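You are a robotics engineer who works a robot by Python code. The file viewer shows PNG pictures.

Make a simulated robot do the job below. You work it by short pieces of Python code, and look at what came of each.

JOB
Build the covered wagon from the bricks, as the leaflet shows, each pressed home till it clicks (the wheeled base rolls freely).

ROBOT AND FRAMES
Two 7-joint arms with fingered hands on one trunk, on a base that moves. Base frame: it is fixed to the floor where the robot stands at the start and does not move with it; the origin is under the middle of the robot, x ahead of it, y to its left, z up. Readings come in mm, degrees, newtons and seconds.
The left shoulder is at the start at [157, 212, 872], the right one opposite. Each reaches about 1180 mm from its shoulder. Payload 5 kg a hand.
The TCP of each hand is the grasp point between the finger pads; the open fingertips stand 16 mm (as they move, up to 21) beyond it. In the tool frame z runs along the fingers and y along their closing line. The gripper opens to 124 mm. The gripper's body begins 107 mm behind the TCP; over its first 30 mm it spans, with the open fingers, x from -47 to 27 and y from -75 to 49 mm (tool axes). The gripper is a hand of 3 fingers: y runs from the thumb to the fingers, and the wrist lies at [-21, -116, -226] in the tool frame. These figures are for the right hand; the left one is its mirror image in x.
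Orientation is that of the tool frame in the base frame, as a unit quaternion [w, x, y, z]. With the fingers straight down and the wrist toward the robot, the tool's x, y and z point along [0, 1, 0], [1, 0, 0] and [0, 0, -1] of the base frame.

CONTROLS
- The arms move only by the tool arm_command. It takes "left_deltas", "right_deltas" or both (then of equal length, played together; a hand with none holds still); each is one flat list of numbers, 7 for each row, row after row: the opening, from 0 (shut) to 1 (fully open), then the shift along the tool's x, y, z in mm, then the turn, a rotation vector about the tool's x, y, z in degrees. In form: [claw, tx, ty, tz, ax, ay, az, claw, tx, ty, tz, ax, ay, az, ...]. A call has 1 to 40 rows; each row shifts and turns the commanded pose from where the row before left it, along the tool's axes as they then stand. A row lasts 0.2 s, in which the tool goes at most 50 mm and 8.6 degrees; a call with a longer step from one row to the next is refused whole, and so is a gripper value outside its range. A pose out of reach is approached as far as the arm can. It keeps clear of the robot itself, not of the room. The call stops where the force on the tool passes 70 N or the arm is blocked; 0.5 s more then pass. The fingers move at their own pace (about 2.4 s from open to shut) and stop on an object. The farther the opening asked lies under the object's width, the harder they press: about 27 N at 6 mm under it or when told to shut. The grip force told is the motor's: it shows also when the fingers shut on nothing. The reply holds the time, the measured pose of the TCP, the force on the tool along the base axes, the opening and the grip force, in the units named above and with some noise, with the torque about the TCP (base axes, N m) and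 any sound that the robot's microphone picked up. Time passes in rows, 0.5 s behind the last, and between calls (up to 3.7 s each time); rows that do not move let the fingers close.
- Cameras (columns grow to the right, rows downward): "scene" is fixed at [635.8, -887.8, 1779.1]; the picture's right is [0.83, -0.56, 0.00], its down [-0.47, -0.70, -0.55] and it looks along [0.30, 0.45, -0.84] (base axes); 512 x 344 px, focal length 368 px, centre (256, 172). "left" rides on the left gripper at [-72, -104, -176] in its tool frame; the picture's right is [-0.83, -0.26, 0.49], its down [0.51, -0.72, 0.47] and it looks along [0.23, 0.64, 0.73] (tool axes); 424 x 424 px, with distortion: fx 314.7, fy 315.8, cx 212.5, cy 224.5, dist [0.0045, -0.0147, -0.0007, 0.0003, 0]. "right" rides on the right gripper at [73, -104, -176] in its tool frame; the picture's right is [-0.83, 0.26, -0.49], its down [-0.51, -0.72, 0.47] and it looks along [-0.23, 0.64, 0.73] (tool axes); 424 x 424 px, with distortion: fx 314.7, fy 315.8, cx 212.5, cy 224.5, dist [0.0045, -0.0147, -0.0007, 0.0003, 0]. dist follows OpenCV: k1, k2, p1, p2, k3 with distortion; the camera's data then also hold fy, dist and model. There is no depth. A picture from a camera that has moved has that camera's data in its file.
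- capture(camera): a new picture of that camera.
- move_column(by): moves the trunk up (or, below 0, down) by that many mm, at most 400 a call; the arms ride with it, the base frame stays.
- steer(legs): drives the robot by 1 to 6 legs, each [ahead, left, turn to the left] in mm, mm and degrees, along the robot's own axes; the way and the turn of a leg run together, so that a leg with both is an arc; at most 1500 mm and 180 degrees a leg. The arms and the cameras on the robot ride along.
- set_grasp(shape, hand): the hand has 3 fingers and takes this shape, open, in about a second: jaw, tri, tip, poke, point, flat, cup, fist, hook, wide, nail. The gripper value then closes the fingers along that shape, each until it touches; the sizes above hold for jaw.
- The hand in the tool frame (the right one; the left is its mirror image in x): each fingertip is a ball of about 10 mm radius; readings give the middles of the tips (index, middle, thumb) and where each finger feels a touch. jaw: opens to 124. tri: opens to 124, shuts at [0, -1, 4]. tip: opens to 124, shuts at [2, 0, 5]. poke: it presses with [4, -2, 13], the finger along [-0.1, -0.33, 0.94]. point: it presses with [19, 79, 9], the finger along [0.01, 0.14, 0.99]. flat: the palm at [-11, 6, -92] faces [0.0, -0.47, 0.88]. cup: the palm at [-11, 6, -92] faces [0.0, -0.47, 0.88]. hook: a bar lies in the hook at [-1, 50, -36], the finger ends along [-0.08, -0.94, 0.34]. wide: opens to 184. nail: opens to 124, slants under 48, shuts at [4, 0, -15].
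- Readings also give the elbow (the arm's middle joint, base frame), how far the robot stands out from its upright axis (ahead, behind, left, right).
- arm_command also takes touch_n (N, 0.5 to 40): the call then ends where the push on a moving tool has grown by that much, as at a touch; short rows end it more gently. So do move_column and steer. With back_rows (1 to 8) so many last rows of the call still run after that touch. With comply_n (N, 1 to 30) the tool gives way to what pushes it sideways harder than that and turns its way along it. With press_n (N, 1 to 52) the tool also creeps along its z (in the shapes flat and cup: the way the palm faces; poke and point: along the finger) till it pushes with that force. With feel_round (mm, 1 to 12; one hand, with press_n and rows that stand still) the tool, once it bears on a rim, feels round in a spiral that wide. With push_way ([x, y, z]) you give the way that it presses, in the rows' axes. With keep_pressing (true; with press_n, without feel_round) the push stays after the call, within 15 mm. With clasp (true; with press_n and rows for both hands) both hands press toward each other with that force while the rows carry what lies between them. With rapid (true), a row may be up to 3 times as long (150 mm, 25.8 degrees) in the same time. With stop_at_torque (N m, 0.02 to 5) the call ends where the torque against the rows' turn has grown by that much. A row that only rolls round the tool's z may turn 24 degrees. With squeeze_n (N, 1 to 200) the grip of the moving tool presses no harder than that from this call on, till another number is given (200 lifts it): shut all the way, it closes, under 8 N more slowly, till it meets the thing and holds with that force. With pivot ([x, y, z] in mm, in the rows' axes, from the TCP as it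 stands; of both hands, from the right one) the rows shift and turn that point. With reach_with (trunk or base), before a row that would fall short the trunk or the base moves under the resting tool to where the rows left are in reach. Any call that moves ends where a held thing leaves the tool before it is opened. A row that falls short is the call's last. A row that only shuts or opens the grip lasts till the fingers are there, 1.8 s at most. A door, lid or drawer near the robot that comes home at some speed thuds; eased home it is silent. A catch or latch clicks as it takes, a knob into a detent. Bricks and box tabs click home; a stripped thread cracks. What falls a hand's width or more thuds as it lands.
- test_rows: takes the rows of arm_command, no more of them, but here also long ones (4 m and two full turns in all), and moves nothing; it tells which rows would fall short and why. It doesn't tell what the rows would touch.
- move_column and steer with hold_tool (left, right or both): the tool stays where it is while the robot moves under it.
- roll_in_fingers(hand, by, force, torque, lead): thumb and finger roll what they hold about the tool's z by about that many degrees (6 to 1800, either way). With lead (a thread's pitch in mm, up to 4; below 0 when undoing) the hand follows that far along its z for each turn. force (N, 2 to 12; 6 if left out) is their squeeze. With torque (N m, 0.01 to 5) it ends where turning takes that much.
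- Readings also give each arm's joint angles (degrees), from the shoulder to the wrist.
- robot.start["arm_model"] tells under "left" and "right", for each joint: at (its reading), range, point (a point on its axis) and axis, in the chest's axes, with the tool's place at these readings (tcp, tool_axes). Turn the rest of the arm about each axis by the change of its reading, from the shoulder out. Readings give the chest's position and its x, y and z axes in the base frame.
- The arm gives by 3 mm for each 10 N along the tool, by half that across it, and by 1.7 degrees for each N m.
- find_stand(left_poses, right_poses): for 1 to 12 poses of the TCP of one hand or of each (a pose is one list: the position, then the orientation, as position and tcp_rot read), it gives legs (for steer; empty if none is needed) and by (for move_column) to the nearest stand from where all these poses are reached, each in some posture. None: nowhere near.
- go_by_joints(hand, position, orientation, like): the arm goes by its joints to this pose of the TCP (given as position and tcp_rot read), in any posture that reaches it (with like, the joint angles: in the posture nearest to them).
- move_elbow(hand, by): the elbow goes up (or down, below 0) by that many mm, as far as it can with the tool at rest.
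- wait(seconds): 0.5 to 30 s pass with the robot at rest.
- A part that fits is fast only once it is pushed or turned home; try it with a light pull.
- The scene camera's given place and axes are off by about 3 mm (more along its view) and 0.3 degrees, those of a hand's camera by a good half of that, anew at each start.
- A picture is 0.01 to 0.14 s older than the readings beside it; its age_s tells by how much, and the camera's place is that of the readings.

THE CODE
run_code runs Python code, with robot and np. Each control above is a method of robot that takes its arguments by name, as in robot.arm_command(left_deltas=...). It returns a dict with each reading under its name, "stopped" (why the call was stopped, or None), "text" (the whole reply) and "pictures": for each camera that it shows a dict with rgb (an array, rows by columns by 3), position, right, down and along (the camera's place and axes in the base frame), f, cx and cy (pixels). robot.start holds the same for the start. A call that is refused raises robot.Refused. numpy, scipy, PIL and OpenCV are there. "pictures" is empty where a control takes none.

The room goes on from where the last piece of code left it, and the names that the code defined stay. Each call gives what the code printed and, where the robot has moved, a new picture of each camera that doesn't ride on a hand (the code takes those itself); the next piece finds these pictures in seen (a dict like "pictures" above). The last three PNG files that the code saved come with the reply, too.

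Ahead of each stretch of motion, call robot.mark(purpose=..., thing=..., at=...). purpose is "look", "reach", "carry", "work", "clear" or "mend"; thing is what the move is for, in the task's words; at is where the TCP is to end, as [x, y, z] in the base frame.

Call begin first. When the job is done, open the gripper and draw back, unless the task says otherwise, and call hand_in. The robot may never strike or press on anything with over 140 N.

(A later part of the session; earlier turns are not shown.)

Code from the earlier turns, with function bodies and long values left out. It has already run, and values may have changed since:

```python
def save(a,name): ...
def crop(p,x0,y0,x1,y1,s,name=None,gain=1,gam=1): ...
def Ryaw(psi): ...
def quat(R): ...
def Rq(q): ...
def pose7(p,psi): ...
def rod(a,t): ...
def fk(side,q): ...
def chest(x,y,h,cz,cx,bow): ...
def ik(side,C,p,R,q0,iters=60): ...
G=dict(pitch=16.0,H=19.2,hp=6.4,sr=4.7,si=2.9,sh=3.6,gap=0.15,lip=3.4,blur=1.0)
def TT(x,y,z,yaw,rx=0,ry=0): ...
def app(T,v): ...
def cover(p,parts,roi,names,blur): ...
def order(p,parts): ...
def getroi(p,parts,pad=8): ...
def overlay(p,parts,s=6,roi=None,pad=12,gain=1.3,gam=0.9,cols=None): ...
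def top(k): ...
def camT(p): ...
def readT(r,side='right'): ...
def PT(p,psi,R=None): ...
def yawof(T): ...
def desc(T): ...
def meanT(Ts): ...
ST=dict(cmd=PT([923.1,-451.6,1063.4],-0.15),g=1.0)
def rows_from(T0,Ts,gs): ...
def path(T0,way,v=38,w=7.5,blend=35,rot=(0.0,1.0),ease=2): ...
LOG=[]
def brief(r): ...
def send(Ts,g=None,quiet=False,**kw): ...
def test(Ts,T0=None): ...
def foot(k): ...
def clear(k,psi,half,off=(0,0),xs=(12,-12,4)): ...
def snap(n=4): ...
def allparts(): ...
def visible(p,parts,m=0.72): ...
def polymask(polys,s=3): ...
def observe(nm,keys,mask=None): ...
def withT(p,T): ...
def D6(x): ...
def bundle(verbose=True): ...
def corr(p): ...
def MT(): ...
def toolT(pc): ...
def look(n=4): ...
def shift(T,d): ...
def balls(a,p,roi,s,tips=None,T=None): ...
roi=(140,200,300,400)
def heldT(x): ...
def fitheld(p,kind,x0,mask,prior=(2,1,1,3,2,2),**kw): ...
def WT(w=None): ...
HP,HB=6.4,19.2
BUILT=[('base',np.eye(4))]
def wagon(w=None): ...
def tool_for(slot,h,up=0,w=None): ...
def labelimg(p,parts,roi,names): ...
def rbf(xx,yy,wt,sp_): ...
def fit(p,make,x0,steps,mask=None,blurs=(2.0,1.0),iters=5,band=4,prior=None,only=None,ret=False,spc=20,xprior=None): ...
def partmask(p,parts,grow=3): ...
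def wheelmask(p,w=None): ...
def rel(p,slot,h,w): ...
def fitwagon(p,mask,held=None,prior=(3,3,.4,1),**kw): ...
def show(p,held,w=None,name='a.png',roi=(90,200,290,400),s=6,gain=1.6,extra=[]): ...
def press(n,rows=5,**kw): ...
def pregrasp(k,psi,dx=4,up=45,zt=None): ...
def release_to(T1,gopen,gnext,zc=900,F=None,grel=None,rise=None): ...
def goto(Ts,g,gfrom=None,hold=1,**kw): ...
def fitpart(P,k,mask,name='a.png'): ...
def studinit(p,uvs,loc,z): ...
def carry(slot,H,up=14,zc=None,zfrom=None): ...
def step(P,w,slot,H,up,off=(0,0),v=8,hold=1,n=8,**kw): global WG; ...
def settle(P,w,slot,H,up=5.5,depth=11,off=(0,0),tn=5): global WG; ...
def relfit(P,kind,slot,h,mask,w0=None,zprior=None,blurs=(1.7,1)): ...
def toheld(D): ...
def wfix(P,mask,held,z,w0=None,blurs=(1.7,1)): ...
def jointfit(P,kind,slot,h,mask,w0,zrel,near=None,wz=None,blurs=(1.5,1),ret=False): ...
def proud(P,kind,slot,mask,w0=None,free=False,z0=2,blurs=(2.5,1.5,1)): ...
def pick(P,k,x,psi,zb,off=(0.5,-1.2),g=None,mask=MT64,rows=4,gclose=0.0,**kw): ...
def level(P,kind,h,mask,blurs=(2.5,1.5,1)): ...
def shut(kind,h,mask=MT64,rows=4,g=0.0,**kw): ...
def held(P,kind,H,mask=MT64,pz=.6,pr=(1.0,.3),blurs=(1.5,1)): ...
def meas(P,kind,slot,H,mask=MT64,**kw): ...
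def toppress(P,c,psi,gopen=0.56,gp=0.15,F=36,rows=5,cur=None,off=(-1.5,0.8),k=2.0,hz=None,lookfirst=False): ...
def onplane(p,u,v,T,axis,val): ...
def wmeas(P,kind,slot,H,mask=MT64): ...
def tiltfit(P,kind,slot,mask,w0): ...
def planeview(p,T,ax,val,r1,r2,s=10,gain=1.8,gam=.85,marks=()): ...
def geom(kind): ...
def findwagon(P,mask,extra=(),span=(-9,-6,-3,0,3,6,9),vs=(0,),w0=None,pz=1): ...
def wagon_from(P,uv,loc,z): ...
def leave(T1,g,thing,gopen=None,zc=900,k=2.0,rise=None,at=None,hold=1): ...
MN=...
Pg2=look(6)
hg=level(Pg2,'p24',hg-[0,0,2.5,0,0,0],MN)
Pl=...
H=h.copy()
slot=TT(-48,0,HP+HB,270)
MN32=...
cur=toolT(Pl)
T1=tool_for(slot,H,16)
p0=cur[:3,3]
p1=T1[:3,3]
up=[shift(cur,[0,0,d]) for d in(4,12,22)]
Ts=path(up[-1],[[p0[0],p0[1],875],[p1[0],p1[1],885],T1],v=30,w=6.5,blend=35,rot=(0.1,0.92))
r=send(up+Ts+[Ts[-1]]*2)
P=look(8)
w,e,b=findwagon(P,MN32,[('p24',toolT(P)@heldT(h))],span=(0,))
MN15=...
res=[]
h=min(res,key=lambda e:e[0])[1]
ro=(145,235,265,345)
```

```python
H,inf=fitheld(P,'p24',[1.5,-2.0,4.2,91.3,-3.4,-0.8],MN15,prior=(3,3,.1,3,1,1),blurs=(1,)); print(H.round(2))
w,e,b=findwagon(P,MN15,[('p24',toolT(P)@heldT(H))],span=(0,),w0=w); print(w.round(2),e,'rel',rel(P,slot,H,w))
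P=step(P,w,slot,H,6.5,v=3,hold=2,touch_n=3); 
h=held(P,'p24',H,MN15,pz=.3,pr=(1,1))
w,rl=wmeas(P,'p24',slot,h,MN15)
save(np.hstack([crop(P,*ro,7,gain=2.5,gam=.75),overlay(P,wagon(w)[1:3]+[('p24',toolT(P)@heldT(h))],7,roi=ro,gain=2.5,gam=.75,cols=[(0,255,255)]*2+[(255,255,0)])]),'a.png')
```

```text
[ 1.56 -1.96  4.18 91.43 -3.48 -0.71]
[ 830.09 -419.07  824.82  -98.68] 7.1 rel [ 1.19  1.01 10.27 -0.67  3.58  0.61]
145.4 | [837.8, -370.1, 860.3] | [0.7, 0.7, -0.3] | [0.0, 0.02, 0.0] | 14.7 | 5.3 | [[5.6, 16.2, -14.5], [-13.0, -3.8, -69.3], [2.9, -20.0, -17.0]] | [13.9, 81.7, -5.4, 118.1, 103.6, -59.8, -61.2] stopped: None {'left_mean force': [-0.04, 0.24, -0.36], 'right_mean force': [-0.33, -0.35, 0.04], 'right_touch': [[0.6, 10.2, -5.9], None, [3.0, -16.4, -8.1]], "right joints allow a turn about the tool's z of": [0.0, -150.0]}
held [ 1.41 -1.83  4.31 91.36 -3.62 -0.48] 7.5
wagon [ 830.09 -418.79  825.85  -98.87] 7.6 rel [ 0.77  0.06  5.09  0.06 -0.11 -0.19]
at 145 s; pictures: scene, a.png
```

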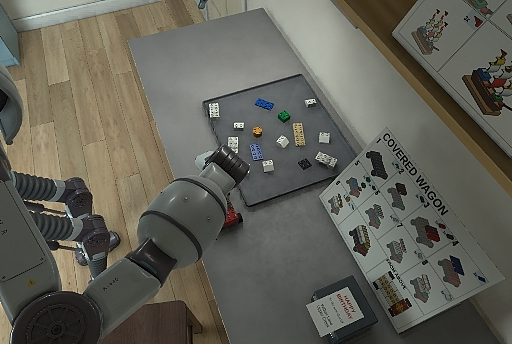

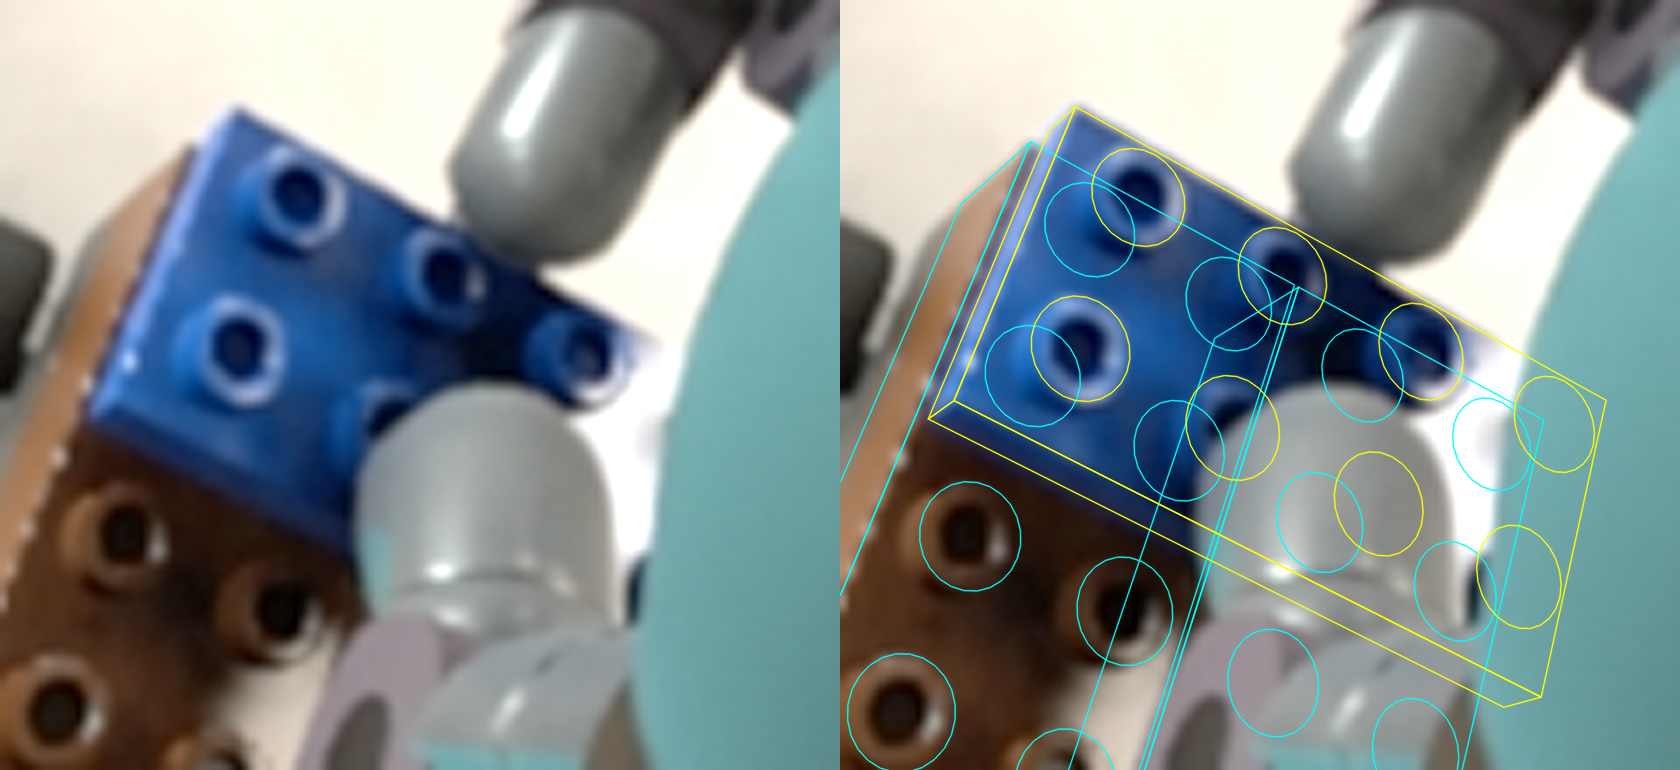

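```python
import inspect
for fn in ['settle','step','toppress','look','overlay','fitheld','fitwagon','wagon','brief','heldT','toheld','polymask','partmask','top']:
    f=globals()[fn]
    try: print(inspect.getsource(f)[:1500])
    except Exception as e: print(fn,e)
P=look(8)
h2,w2=meas(P,'p24',slot,h,MN15)
save(overlay(P,wagon(w2)+[('p24',toolT(P)@heldT(h2))],5,pad=45,gain=1.5),'a.png')
```

```text
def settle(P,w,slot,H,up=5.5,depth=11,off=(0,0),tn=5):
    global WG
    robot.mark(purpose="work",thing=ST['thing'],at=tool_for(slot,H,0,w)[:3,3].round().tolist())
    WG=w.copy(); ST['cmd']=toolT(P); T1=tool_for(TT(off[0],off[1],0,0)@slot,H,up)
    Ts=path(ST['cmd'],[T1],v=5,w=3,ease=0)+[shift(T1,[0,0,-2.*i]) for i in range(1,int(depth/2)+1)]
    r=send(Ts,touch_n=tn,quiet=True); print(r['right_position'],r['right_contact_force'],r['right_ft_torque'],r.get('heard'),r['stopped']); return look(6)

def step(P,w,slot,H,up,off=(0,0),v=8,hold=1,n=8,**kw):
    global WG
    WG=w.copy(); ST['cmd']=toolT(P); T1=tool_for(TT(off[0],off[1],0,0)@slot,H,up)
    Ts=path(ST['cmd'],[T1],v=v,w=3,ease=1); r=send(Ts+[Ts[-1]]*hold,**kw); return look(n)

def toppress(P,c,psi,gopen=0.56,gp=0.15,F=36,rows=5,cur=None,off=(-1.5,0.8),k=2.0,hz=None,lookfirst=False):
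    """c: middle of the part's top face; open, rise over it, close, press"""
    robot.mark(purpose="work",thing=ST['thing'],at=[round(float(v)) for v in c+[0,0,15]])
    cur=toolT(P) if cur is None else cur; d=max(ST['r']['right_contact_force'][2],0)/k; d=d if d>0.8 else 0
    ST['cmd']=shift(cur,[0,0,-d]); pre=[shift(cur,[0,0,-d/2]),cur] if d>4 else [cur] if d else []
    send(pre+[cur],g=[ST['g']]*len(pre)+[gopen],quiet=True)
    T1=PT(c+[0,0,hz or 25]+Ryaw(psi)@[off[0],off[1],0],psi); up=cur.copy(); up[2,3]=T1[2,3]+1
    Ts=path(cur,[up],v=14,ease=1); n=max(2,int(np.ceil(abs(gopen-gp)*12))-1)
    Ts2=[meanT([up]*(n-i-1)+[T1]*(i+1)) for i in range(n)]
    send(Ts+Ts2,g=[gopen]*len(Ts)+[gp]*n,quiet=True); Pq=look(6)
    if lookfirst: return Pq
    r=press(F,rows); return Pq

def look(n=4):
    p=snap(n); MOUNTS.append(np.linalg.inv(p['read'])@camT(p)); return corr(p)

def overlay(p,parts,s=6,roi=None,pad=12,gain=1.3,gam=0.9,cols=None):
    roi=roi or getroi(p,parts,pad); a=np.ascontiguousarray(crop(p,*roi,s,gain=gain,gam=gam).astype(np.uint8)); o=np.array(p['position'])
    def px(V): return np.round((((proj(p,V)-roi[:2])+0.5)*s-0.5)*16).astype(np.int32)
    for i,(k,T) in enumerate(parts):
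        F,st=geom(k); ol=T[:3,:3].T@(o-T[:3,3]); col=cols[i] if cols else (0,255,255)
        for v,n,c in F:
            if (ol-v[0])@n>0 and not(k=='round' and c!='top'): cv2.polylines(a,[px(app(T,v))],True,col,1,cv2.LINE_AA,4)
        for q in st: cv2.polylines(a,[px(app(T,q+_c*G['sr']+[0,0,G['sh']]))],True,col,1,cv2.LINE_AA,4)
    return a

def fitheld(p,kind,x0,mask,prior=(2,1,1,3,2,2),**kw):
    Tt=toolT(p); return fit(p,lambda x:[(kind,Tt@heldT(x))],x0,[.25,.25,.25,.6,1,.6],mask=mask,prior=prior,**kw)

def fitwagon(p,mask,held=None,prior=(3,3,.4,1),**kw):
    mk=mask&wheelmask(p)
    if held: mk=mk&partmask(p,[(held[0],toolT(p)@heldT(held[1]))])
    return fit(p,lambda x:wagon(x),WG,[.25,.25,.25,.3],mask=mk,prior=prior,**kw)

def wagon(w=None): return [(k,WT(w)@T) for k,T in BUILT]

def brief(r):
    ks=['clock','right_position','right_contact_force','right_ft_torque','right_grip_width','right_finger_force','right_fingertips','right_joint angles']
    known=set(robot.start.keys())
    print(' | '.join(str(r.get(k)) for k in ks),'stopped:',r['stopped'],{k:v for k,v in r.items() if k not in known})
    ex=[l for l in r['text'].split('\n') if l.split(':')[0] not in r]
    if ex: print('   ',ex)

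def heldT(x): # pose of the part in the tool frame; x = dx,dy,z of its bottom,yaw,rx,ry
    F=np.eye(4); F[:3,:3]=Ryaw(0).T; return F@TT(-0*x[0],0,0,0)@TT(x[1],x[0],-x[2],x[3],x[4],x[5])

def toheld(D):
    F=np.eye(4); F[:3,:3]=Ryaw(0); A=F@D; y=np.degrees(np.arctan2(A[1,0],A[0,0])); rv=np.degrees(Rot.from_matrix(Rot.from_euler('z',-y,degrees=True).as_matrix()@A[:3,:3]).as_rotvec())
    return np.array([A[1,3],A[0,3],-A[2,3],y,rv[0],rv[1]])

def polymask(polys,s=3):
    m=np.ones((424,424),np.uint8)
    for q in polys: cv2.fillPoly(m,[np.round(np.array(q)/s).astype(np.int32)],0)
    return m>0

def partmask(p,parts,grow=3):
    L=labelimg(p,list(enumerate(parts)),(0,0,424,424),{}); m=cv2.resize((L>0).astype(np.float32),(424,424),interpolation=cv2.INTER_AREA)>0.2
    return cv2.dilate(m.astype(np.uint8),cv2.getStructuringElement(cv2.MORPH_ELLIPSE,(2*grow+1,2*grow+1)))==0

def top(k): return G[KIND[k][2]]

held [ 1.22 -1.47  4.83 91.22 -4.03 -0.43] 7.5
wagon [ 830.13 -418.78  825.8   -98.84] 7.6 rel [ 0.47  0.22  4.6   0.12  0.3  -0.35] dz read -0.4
at 145 s; pictures: a.png
```

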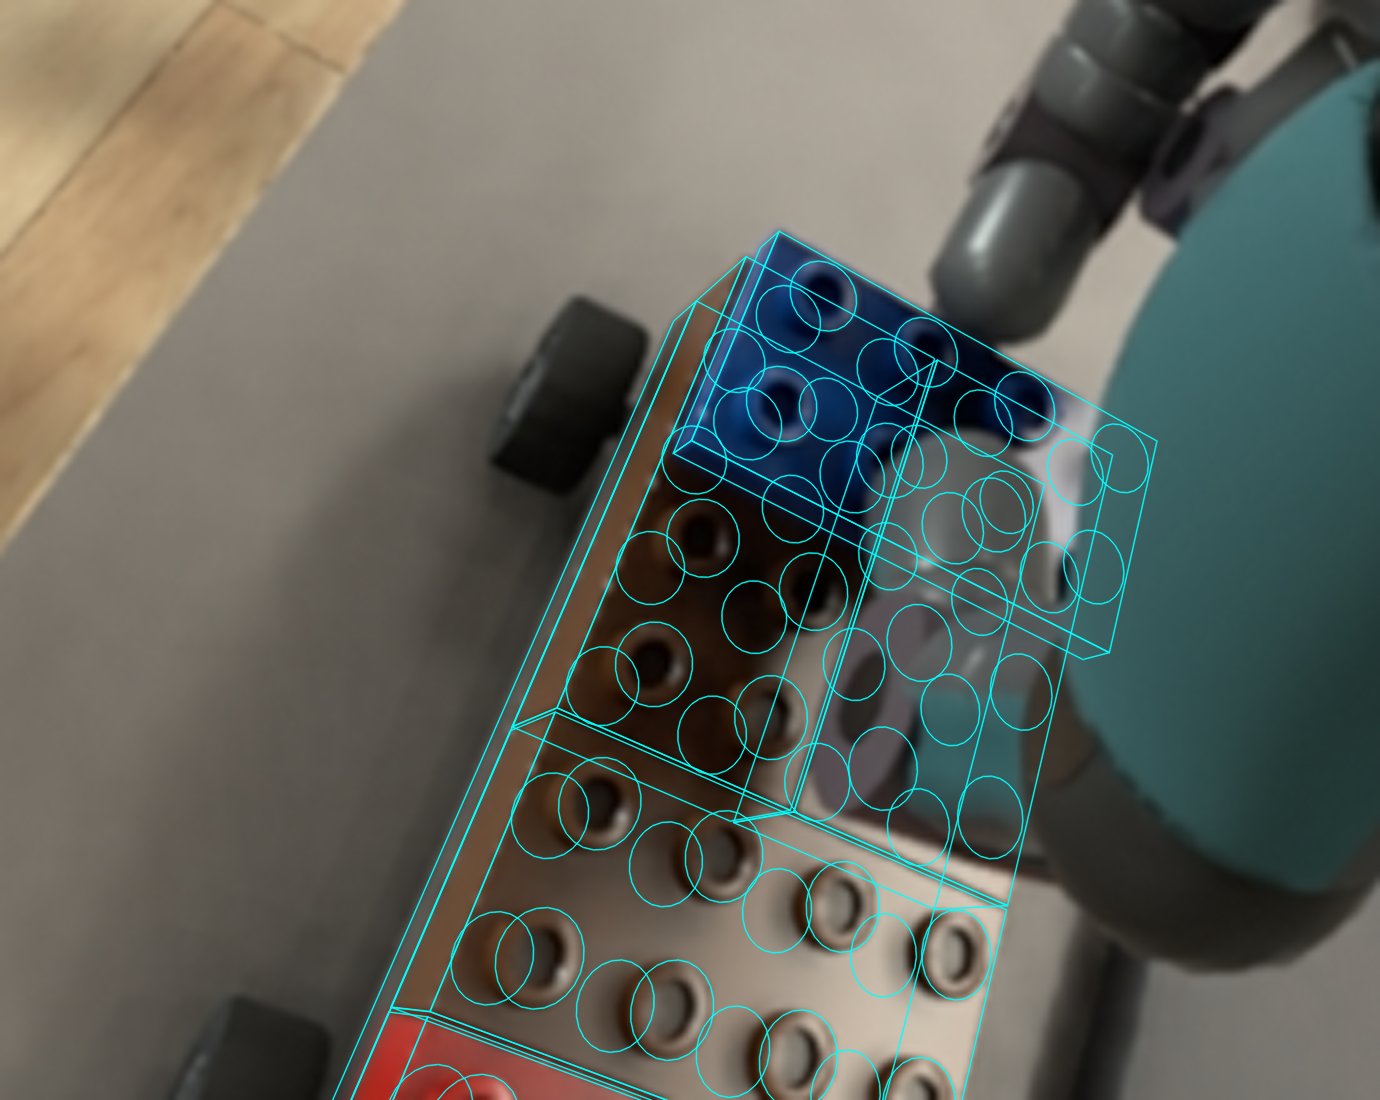

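```python
H=(h+h2)/2; w=(w+w2)/2
print(ST['r']['right_fingertips'], ST['r']['right_grip_width'])
P=settle(P,w,slot,H,up=4.0,depth=8,tn=3)
brief(ST['r'])
h3,w3=meas(P,'p24',slot,H,MN15,pz=2)
save(crop(P,140,170,330,400,5,gain=1.6),'a.png')
```

```text
[[5.6, 16.2, -14.5], [-13.0, -3.8, -69.3], [2.9, -20.0, -17.0]] 14.7
[838.7, -370.9, 855.3] [0.2, 0.0, 0.7] [-0.01, 0.01, 0.01] None stopped in row 5 (right hand): the force on the tool changed by as much as was asked; the commanded pose now lies on the row's line, as far along as the tool got
146.9 | [838.7, -370.9, 855.3] | [0.2, 0.0, 0.7] | [-0.01, 0.01, 0.01] | 14.8 | 5.1 | [[5.6, 16.2, -14.5], [-13.0, -3.8, -69.3], [3.2, -21.1, -16.6]] | [14.6, 80.8, -6.2, 117.7, 102.8, -60.1, -61.4] stopped: stopped in row 5 (right hand): the force on the tool changed by as much as was asked; the commanded pose now lies on the row's line, as far along as the tool got {'right_touch': [[1.0, 9.9, -5.8], None, [3.4, -16.5, -8.9]], "right joints allow a turn about the tool's z of": [140.0, -150.0], 'stopped in row 5 (right hand)': "the force on the tool changed by as much as was asked; the commanded pose now lies on the row's line, as far along as the tool got"}
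held [ 1.27 -1.63  4.84 91.19 -4.39 -0.57] 7.5
wagon [ 828.55 -419.69  825.93  -98.94] 7.1 rel [ 0.61  0.83 -1.35 -0.04  0.63 -0.34] dz read 0.4
at 147 s; pictures: scene, a.png
```

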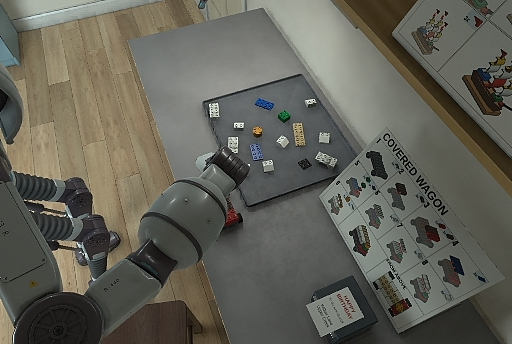

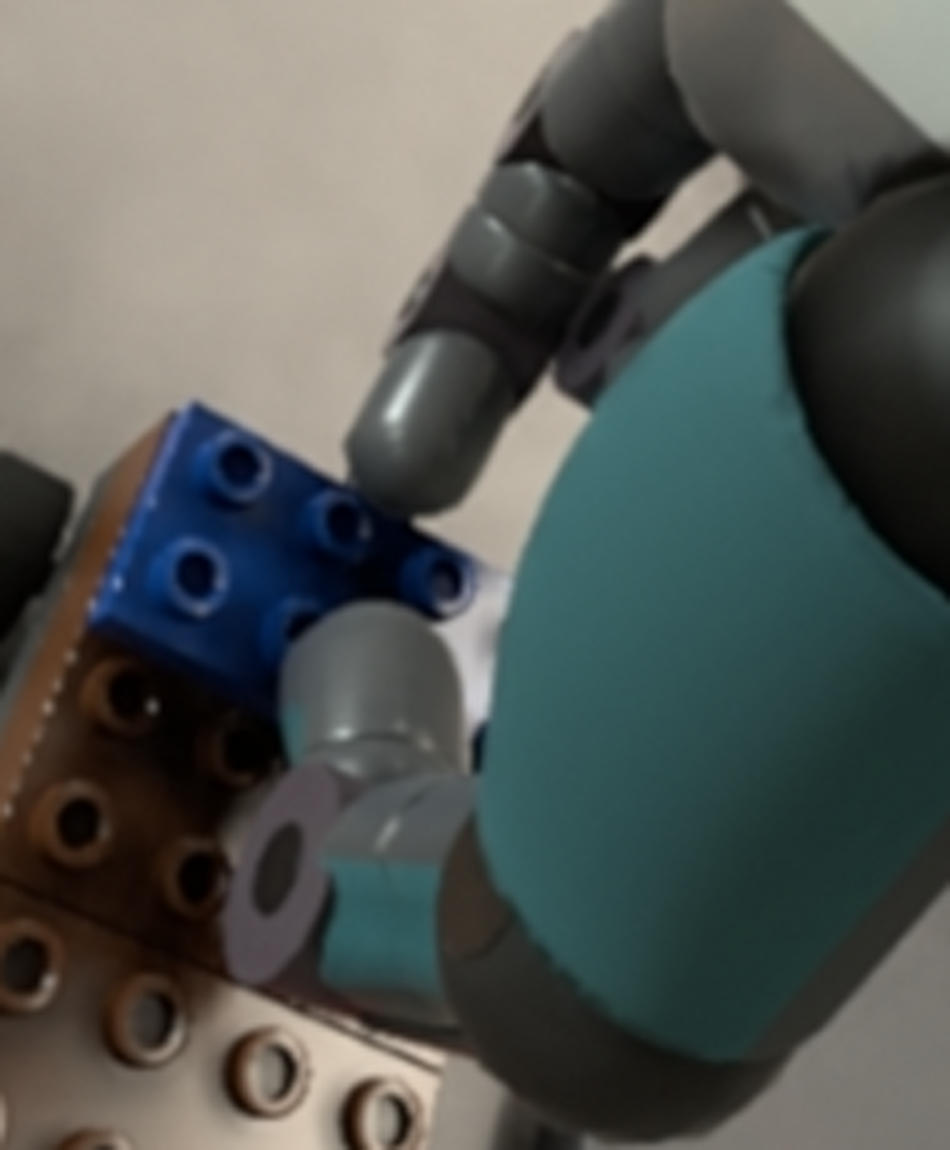

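```python
WG=w3.copy()
P=look(10)
x=proud(P,'p24',slot,MN15,w3,free=False,z0=2)
x2=proud(P,'p24',slot,MN15,w3,free=True,z0=2)
print(desc(toolT(P)),desc(P['read']))
save(overlay(P,[(k,WT(x[:4])@T) for k,T in BUILT[1:3]]+[('p24',WT(x[:4])@TT(0,0,x[4],0)@slot)],8,roi=(140,210,270,330),gain=1.7),'a.png')
save(crop(P,140,210,270,330,8,gain=1.9),'b.png')
```

```text
wagon [ 828.99 -419.71  825.16  -99.17] part up [-1.54] [0.12] 7.4
wagon [ 828.62 -419.67  825.83  -98.95] part up [-0.4   1.13  0.51 -0.42] [0.28 0.12 0.1  0.15] 7.0
[ 8.3829e+02 -3.7131e+02  8.5493e+02  7.9510e+01  3.7600e+00 -6.0000e-01] [ 8.387e+02 -3.709e+02  8.553e+02  7.964e+01  3.740e+00 -6.800e-01]
at 147 s; pictures: a.png, b.png
```

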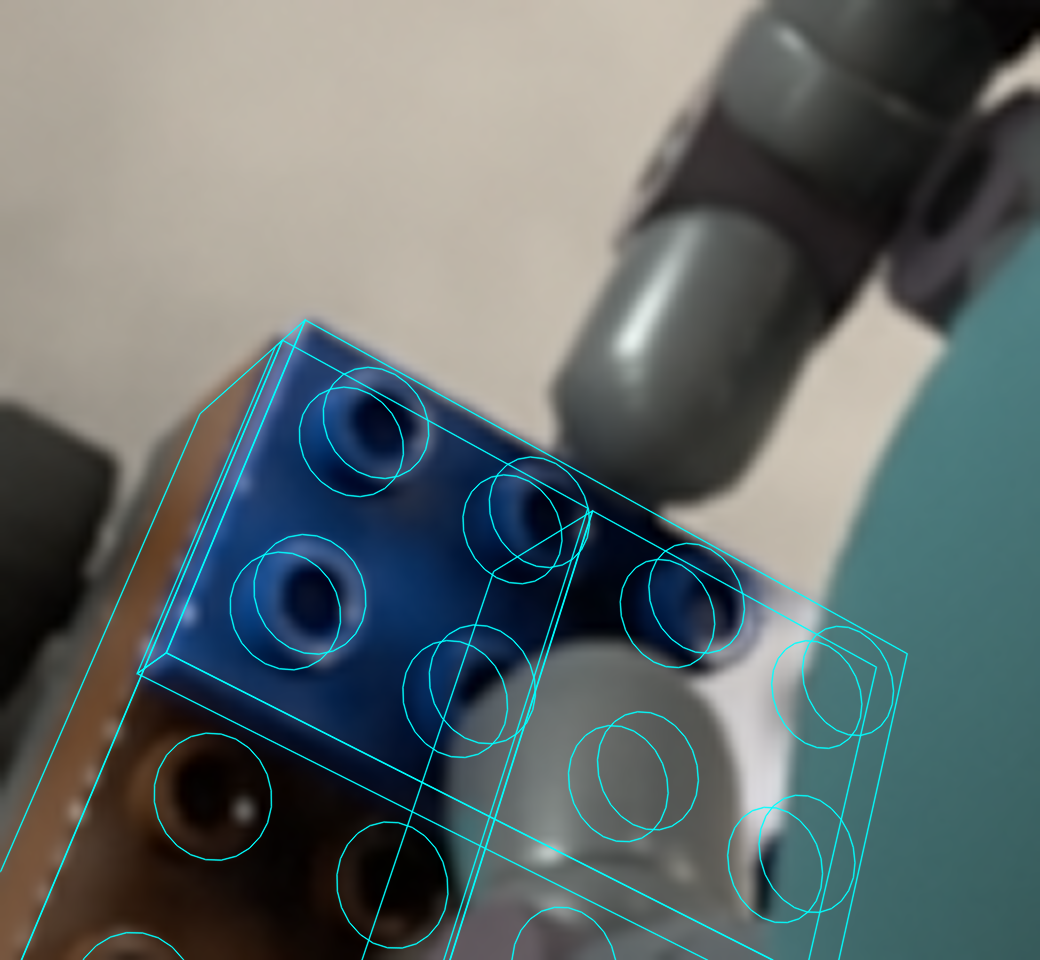

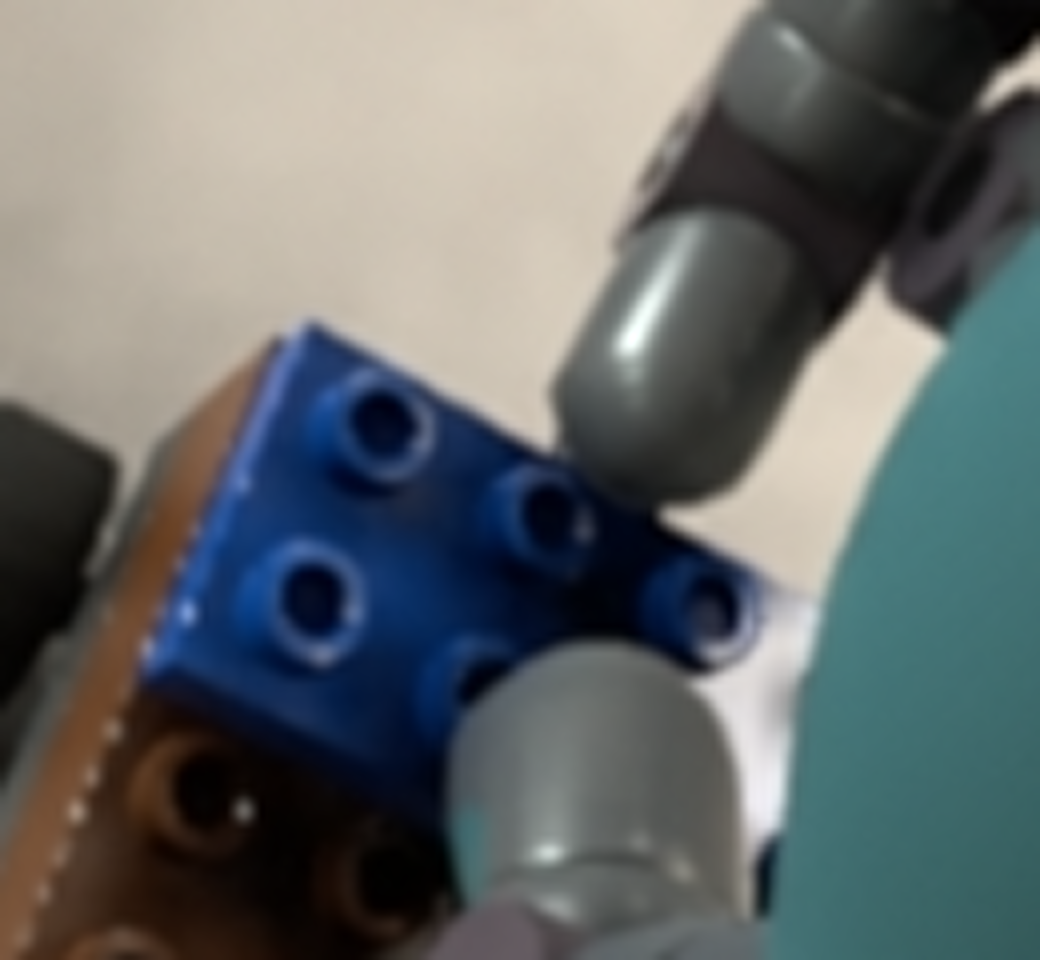

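```python
print([ (l['clock'],l.get('right_touch'),l['right_grip_width']) for l in LOG[-8:]])
r=press(14,4)
P=look(6)
x2=proud(P,'p24',slot,MN15,w3,free=True,z0=1)
print(desc(toolT(P)),desc(P['read']))
save(crop(P,140,190,300,350,6,gain=1.9),'b.png')
```

```text
[(134.0, None, 42.2), (135.3, None, 42.2), (136.5, None, 42.2), (137.5, None, 42.7), (139.8, [[-1.1, 14.1, -7.4], None, [3.7, -17.9, -11.1]], 22.2), (144.1, [[0.7, 9.6, -5.8], None, [2.8, -17.1, -9.3]], 14.7), (145.4, [[0.6, 10.2, -5.9], None, [3.0, -16.4, -8.1]], 14.7), (146.9, [[1.0, 9.9, -5.8], None, [3.4, -16.5, -8.9]], 14.8)]
147.9 | [838.9, -370.3, 853.5] | [-1.8, 0.3, 14.3] | [-0.04, 0.03, -0.01] | 16.7 | 4.6 | [[5.8, 15.0, -15.3], [-13.0, -3.8, -69.3], [3.2, -21.1, -16.6]] | [15.0, 80.4, -6.6, 117.5, 102.5, -60.3, -61.4] stopped: None {'left_mean force': [-0.18, 0.1, -0.15], 'right_mean force': [-1.18, 0.34, 11.05], 'right_touch': [[2.1, 8.8, -8.2], None, [3.6, -16.9, -9.7]], "right joints allow a turn about the tool's z of": [140.0, -150.0]}
wagon [ 827.41 -420.26  826.52  -98.83] part up [-0.47  1.4   0.38 -0.38] [0.18 0.12 0.08 0.14] 6.9
[ 8.3734e+02 -3.7148e+02  8.5416e+02  7.9550e+01  3.8300e+00 -8.1000e-01] [ 8.389e+02 -3.703e+02  8.535e+02  7.952e+01  3.840e+00 -8.100e-01]
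at 148 s; pictures: scene, b.png
```

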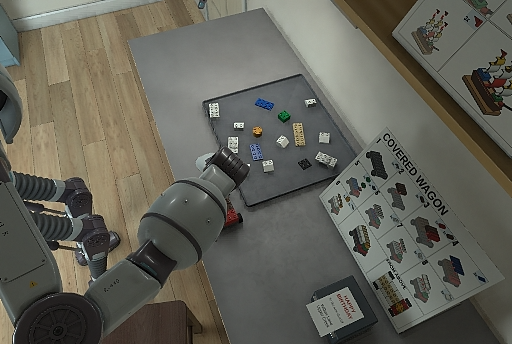

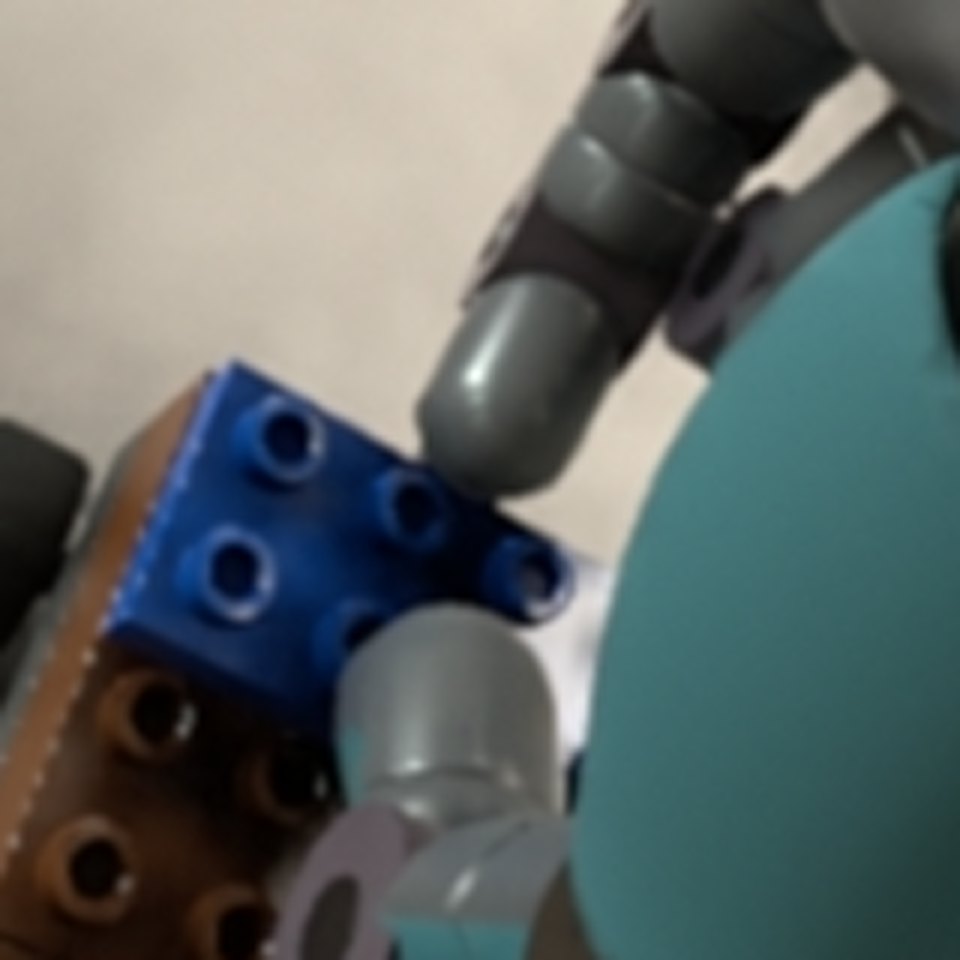

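```python
P=look(16)
def freefit(P,kind,slot,mask,w0,x0=(0.5,0,0,0,0,0),pr=(5,5,8,4,4,3),blurs=(2,1)):
    mkp=lambda x: wagon(x[:4])+[(kind,WT(x[:4])@TT(slot[0,3]+x[7],slot[1,3]+x[8],slot[2,3]+x[4],0,x[5],x[6])@TT(0,0,0,x[9]+np.degrees(np.arctan2(slot[1,0],slot[0,0]))))]
    x,inf=fit(P,mkp,list(w0)+list(x0),[.25,.25,.25,.3,.3,.6,1,.25,.25,.5],mask=mask&wheelmask(P,w0),blurs=blurs,iters=8,prior=[9,9,1,3]+list(pr))
    print('wagon',x[:4].round(2),'up,roll,pitch,du,dv,yaw',x[4:].round(2),inf['sd'][4:],inf['rms']); return x,mkp
for x0 in [(0,0,0,1.5,0,0),(2.5,0,5,2.5,0,0),(4.5,0,0,4,-1.5,0)]:
    x,mkp=freefit(P,'p24',slot,MN15,x2[:4],x0)
    if x0[0]==2.5: xs=x
parts=mkp(xs)
save(overlay(P,[parts[2],parts[1],parts[-1]],10,roi=(145,215,255,320),gain=2.2,cols=[(255,255,0),(255,255,0),(0,255,255)]),'a.png')
save(crop(P,145,215,255,320,10,gain=2.6,gam=0.8),'b.png')
print(G)
```

```text
wagon [ 827.36 -420.27  826.67  -98.87] up,roll,pitch,du,dv,yaw [-1.34  0.03  1.39  0.89  0.62 -0.48] [0.32 0.27 0.34 0.16 0.14 0.18] 7.0
wagon [ 827.44 -420.26  826.48  -98.85] up,roll,pitch,du,dv,yaw [-1.92  0.38  2.06  0.48  0.89 -0.7 ] [0.26 0.35 0.36 0.17 0.14 0.17] 7.0
wagon [ 827.39 -420.26  826.59  -98.85] up,roll,pitch,du,dv,yaw [-1.38  0.04  1.46  0.84  0.64 -0.5 ] [0.32 0.27 0.3  0.16 0.13 0.17] 7.0
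{'pitch': 16.0, 'H': 19.2, 'hp': 6.4, 'sr': 4.75, 'si': 2.8, 'sh': 4.5, 'gap': 0.25, 'lip': 6.7, 'blur': 0.85}
at 148 s; pictures: a.png, b.png
```

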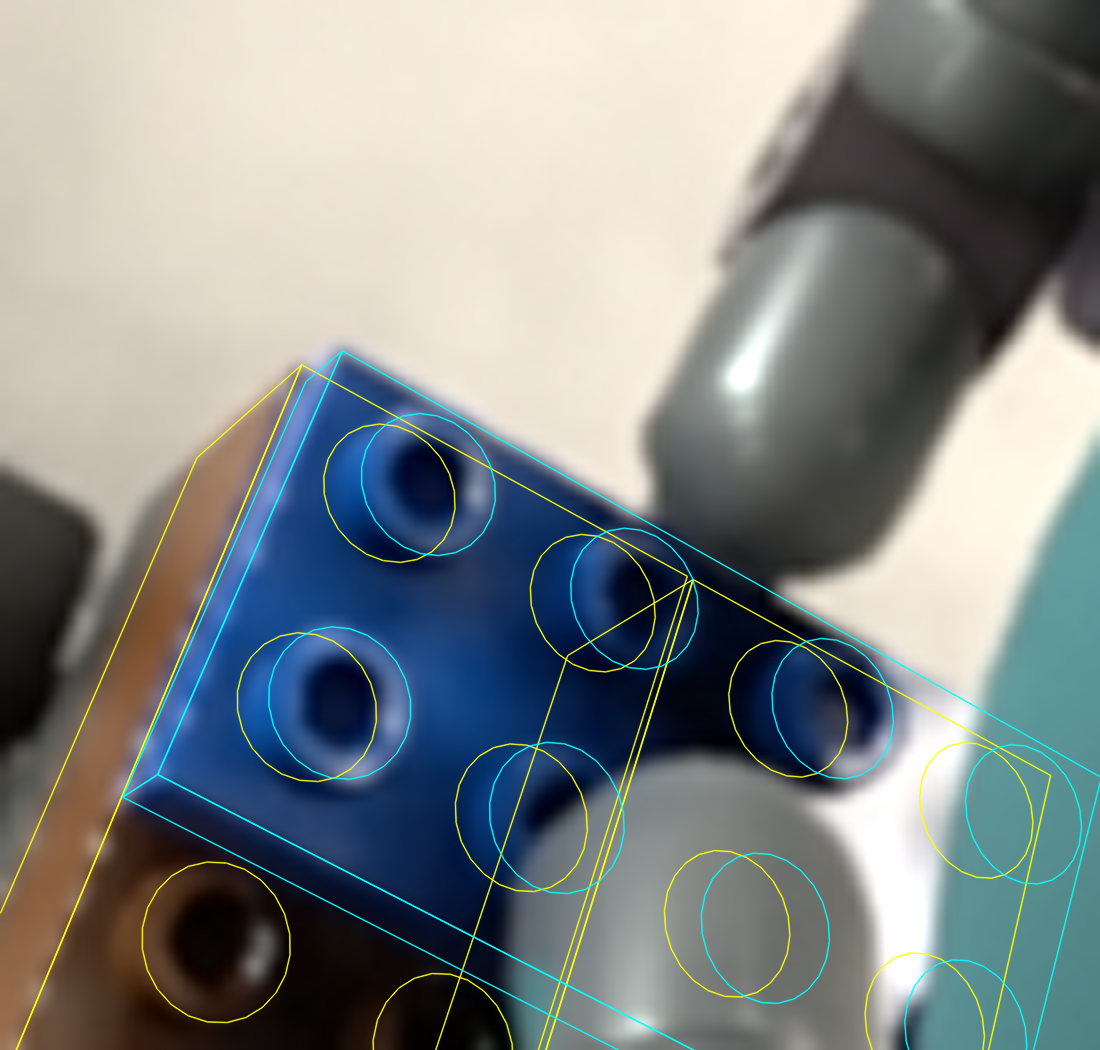

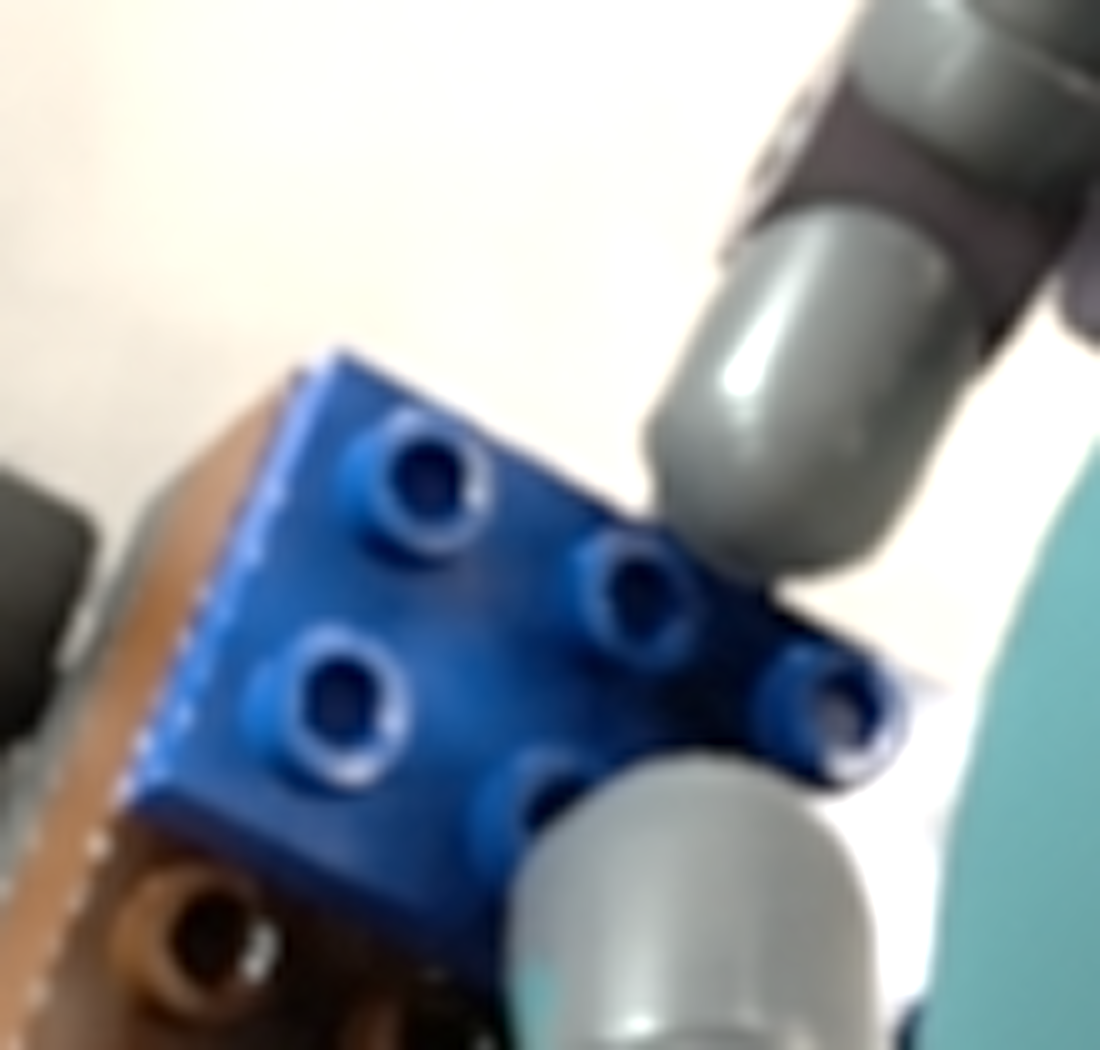

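```python
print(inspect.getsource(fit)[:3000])
wq=xs[:4].copy()
spec=polymask([[(c*1.0,r_*1.0) for c,r_ in [(225,270),(260,270),(260,330),(215,330),(215,297),(228,293)]]],s=1)
ims=[]
for up in [-1.4,2,4.5,7]:
    mkp=lambda x: wagon(wq)+[('p24',WT(wq)@TT(slot[0,3]+x[0],slot[1,3]+x[1],slot[2,3]+up,0,x[3],x[4])@TT(0,0,0,x[2]+270))]
    x,inf=fit(P,mkp,[0.85+.59*(up+1.4),.64-.41*(up+1.4),-.5,0,1],[.25,.25,.5,.6,1],mask=MN15&spec&wheelmask(P,wq),blurs=(1.5,1),iters=8,prior=[4,4,3,2,4])
    print(up,x.round(2),inf)
    ims.append(overlay(P,mkp(x)[-1:],6,roi=(150,235,250,320),gain=2.4,gam=.8))
save(np.vstack([np.hstack(ims[:2]),np.hstack(ims[2:])]),'a.png')
```

```text
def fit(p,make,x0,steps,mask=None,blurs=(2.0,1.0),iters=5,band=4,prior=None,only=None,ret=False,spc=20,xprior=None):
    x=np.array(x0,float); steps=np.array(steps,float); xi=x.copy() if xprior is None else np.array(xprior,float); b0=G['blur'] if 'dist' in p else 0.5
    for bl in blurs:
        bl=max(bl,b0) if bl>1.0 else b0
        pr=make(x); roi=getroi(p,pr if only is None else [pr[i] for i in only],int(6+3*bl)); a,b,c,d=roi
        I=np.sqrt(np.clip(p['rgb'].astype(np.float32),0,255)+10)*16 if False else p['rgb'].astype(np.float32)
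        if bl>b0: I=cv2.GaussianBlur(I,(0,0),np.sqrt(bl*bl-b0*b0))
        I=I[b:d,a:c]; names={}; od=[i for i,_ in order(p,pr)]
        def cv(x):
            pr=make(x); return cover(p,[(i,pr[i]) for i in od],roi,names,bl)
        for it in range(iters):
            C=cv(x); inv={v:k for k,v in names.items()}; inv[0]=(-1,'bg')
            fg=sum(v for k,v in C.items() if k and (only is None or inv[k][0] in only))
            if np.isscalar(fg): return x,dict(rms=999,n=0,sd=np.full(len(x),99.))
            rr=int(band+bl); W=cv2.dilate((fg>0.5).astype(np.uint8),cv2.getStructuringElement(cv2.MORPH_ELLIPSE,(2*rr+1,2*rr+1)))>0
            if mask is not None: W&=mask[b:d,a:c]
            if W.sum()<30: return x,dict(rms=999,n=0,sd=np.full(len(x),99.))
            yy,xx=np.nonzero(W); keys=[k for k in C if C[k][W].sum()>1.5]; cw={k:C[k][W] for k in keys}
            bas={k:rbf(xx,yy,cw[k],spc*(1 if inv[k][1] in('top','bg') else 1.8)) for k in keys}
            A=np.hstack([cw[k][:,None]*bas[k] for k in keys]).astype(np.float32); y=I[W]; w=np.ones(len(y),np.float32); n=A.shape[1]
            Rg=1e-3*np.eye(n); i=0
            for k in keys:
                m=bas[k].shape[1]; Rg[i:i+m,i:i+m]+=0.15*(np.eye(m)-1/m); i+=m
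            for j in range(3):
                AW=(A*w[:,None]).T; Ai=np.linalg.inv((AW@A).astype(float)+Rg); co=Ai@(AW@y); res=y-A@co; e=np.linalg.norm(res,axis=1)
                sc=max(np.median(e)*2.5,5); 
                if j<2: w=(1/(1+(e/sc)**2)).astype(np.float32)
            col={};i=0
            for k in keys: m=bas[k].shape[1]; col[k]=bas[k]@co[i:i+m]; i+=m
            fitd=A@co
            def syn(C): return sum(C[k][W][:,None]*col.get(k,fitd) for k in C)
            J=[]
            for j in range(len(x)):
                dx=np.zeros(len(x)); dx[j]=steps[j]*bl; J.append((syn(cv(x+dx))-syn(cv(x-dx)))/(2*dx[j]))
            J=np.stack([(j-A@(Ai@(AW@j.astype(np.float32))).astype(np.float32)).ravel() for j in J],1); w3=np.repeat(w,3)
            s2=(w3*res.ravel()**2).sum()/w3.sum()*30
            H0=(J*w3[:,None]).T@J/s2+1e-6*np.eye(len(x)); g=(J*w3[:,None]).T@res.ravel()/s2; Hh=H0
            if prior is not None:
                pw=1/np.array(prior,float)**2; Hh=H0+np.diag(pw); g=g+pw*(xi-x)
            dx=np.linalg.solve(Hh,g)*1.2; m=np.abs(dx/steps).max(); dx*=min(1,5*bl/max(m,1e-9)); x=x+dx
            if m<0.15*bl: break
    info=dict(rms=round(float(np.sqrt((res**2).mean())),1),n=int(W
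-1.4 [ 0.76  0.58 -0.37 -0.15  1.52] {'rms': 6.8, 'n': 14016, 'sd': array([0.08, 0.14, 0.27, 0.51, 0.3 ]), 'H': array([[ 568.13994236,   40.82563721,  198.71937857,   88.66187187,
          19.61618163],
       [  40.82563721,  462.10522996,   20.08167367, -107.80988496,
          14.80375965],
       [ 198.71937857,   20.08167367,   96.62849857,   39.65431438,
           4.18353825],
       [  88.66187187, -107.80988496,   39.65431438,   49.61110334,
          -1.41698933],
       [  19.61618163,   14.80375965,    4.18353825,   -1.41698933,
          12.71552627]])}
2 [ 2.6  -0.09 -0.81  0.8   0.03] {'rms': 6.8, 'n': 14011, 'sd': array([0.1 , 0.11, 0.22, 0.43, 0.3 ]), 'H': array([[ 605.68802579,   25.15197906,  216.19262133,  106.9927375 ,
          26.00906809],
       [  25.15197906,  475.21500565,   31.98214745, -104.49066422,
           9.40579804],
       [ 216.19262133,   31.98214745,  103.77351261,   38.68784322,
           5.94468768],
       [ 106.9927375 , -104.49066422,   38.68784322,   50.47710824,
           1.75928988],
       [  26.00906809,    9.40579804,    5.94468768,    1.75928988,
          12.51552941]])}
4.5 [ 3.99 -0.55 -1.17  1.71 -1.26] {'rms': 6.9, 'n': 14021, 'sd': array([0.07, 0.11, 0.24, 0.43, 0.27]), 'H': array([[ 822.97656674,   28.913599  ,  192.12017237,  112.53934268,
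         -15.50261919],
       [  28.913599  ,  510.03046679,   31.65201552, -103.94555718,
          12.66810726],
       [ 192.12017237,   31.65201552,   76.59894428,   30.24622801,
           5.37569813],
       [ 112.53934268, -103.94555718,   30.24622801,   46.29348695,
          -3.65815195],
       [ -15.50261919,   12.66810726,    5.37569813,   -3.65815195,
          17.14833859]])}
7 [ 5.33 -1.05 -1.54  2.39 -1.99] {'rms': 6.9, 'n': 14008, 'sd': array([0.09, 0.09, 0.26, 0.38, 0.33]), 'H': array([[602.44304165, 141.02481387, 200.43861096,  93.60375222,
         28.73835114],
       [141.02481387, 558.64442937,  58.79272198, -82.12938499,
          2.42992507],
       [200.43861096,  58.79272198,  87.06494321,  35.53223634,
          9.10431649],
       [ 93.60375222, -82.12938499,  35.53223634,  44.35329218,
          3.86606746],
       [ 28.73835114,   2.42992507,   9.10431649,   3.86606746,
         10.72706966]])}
at 148 s; pictures: a.png
```

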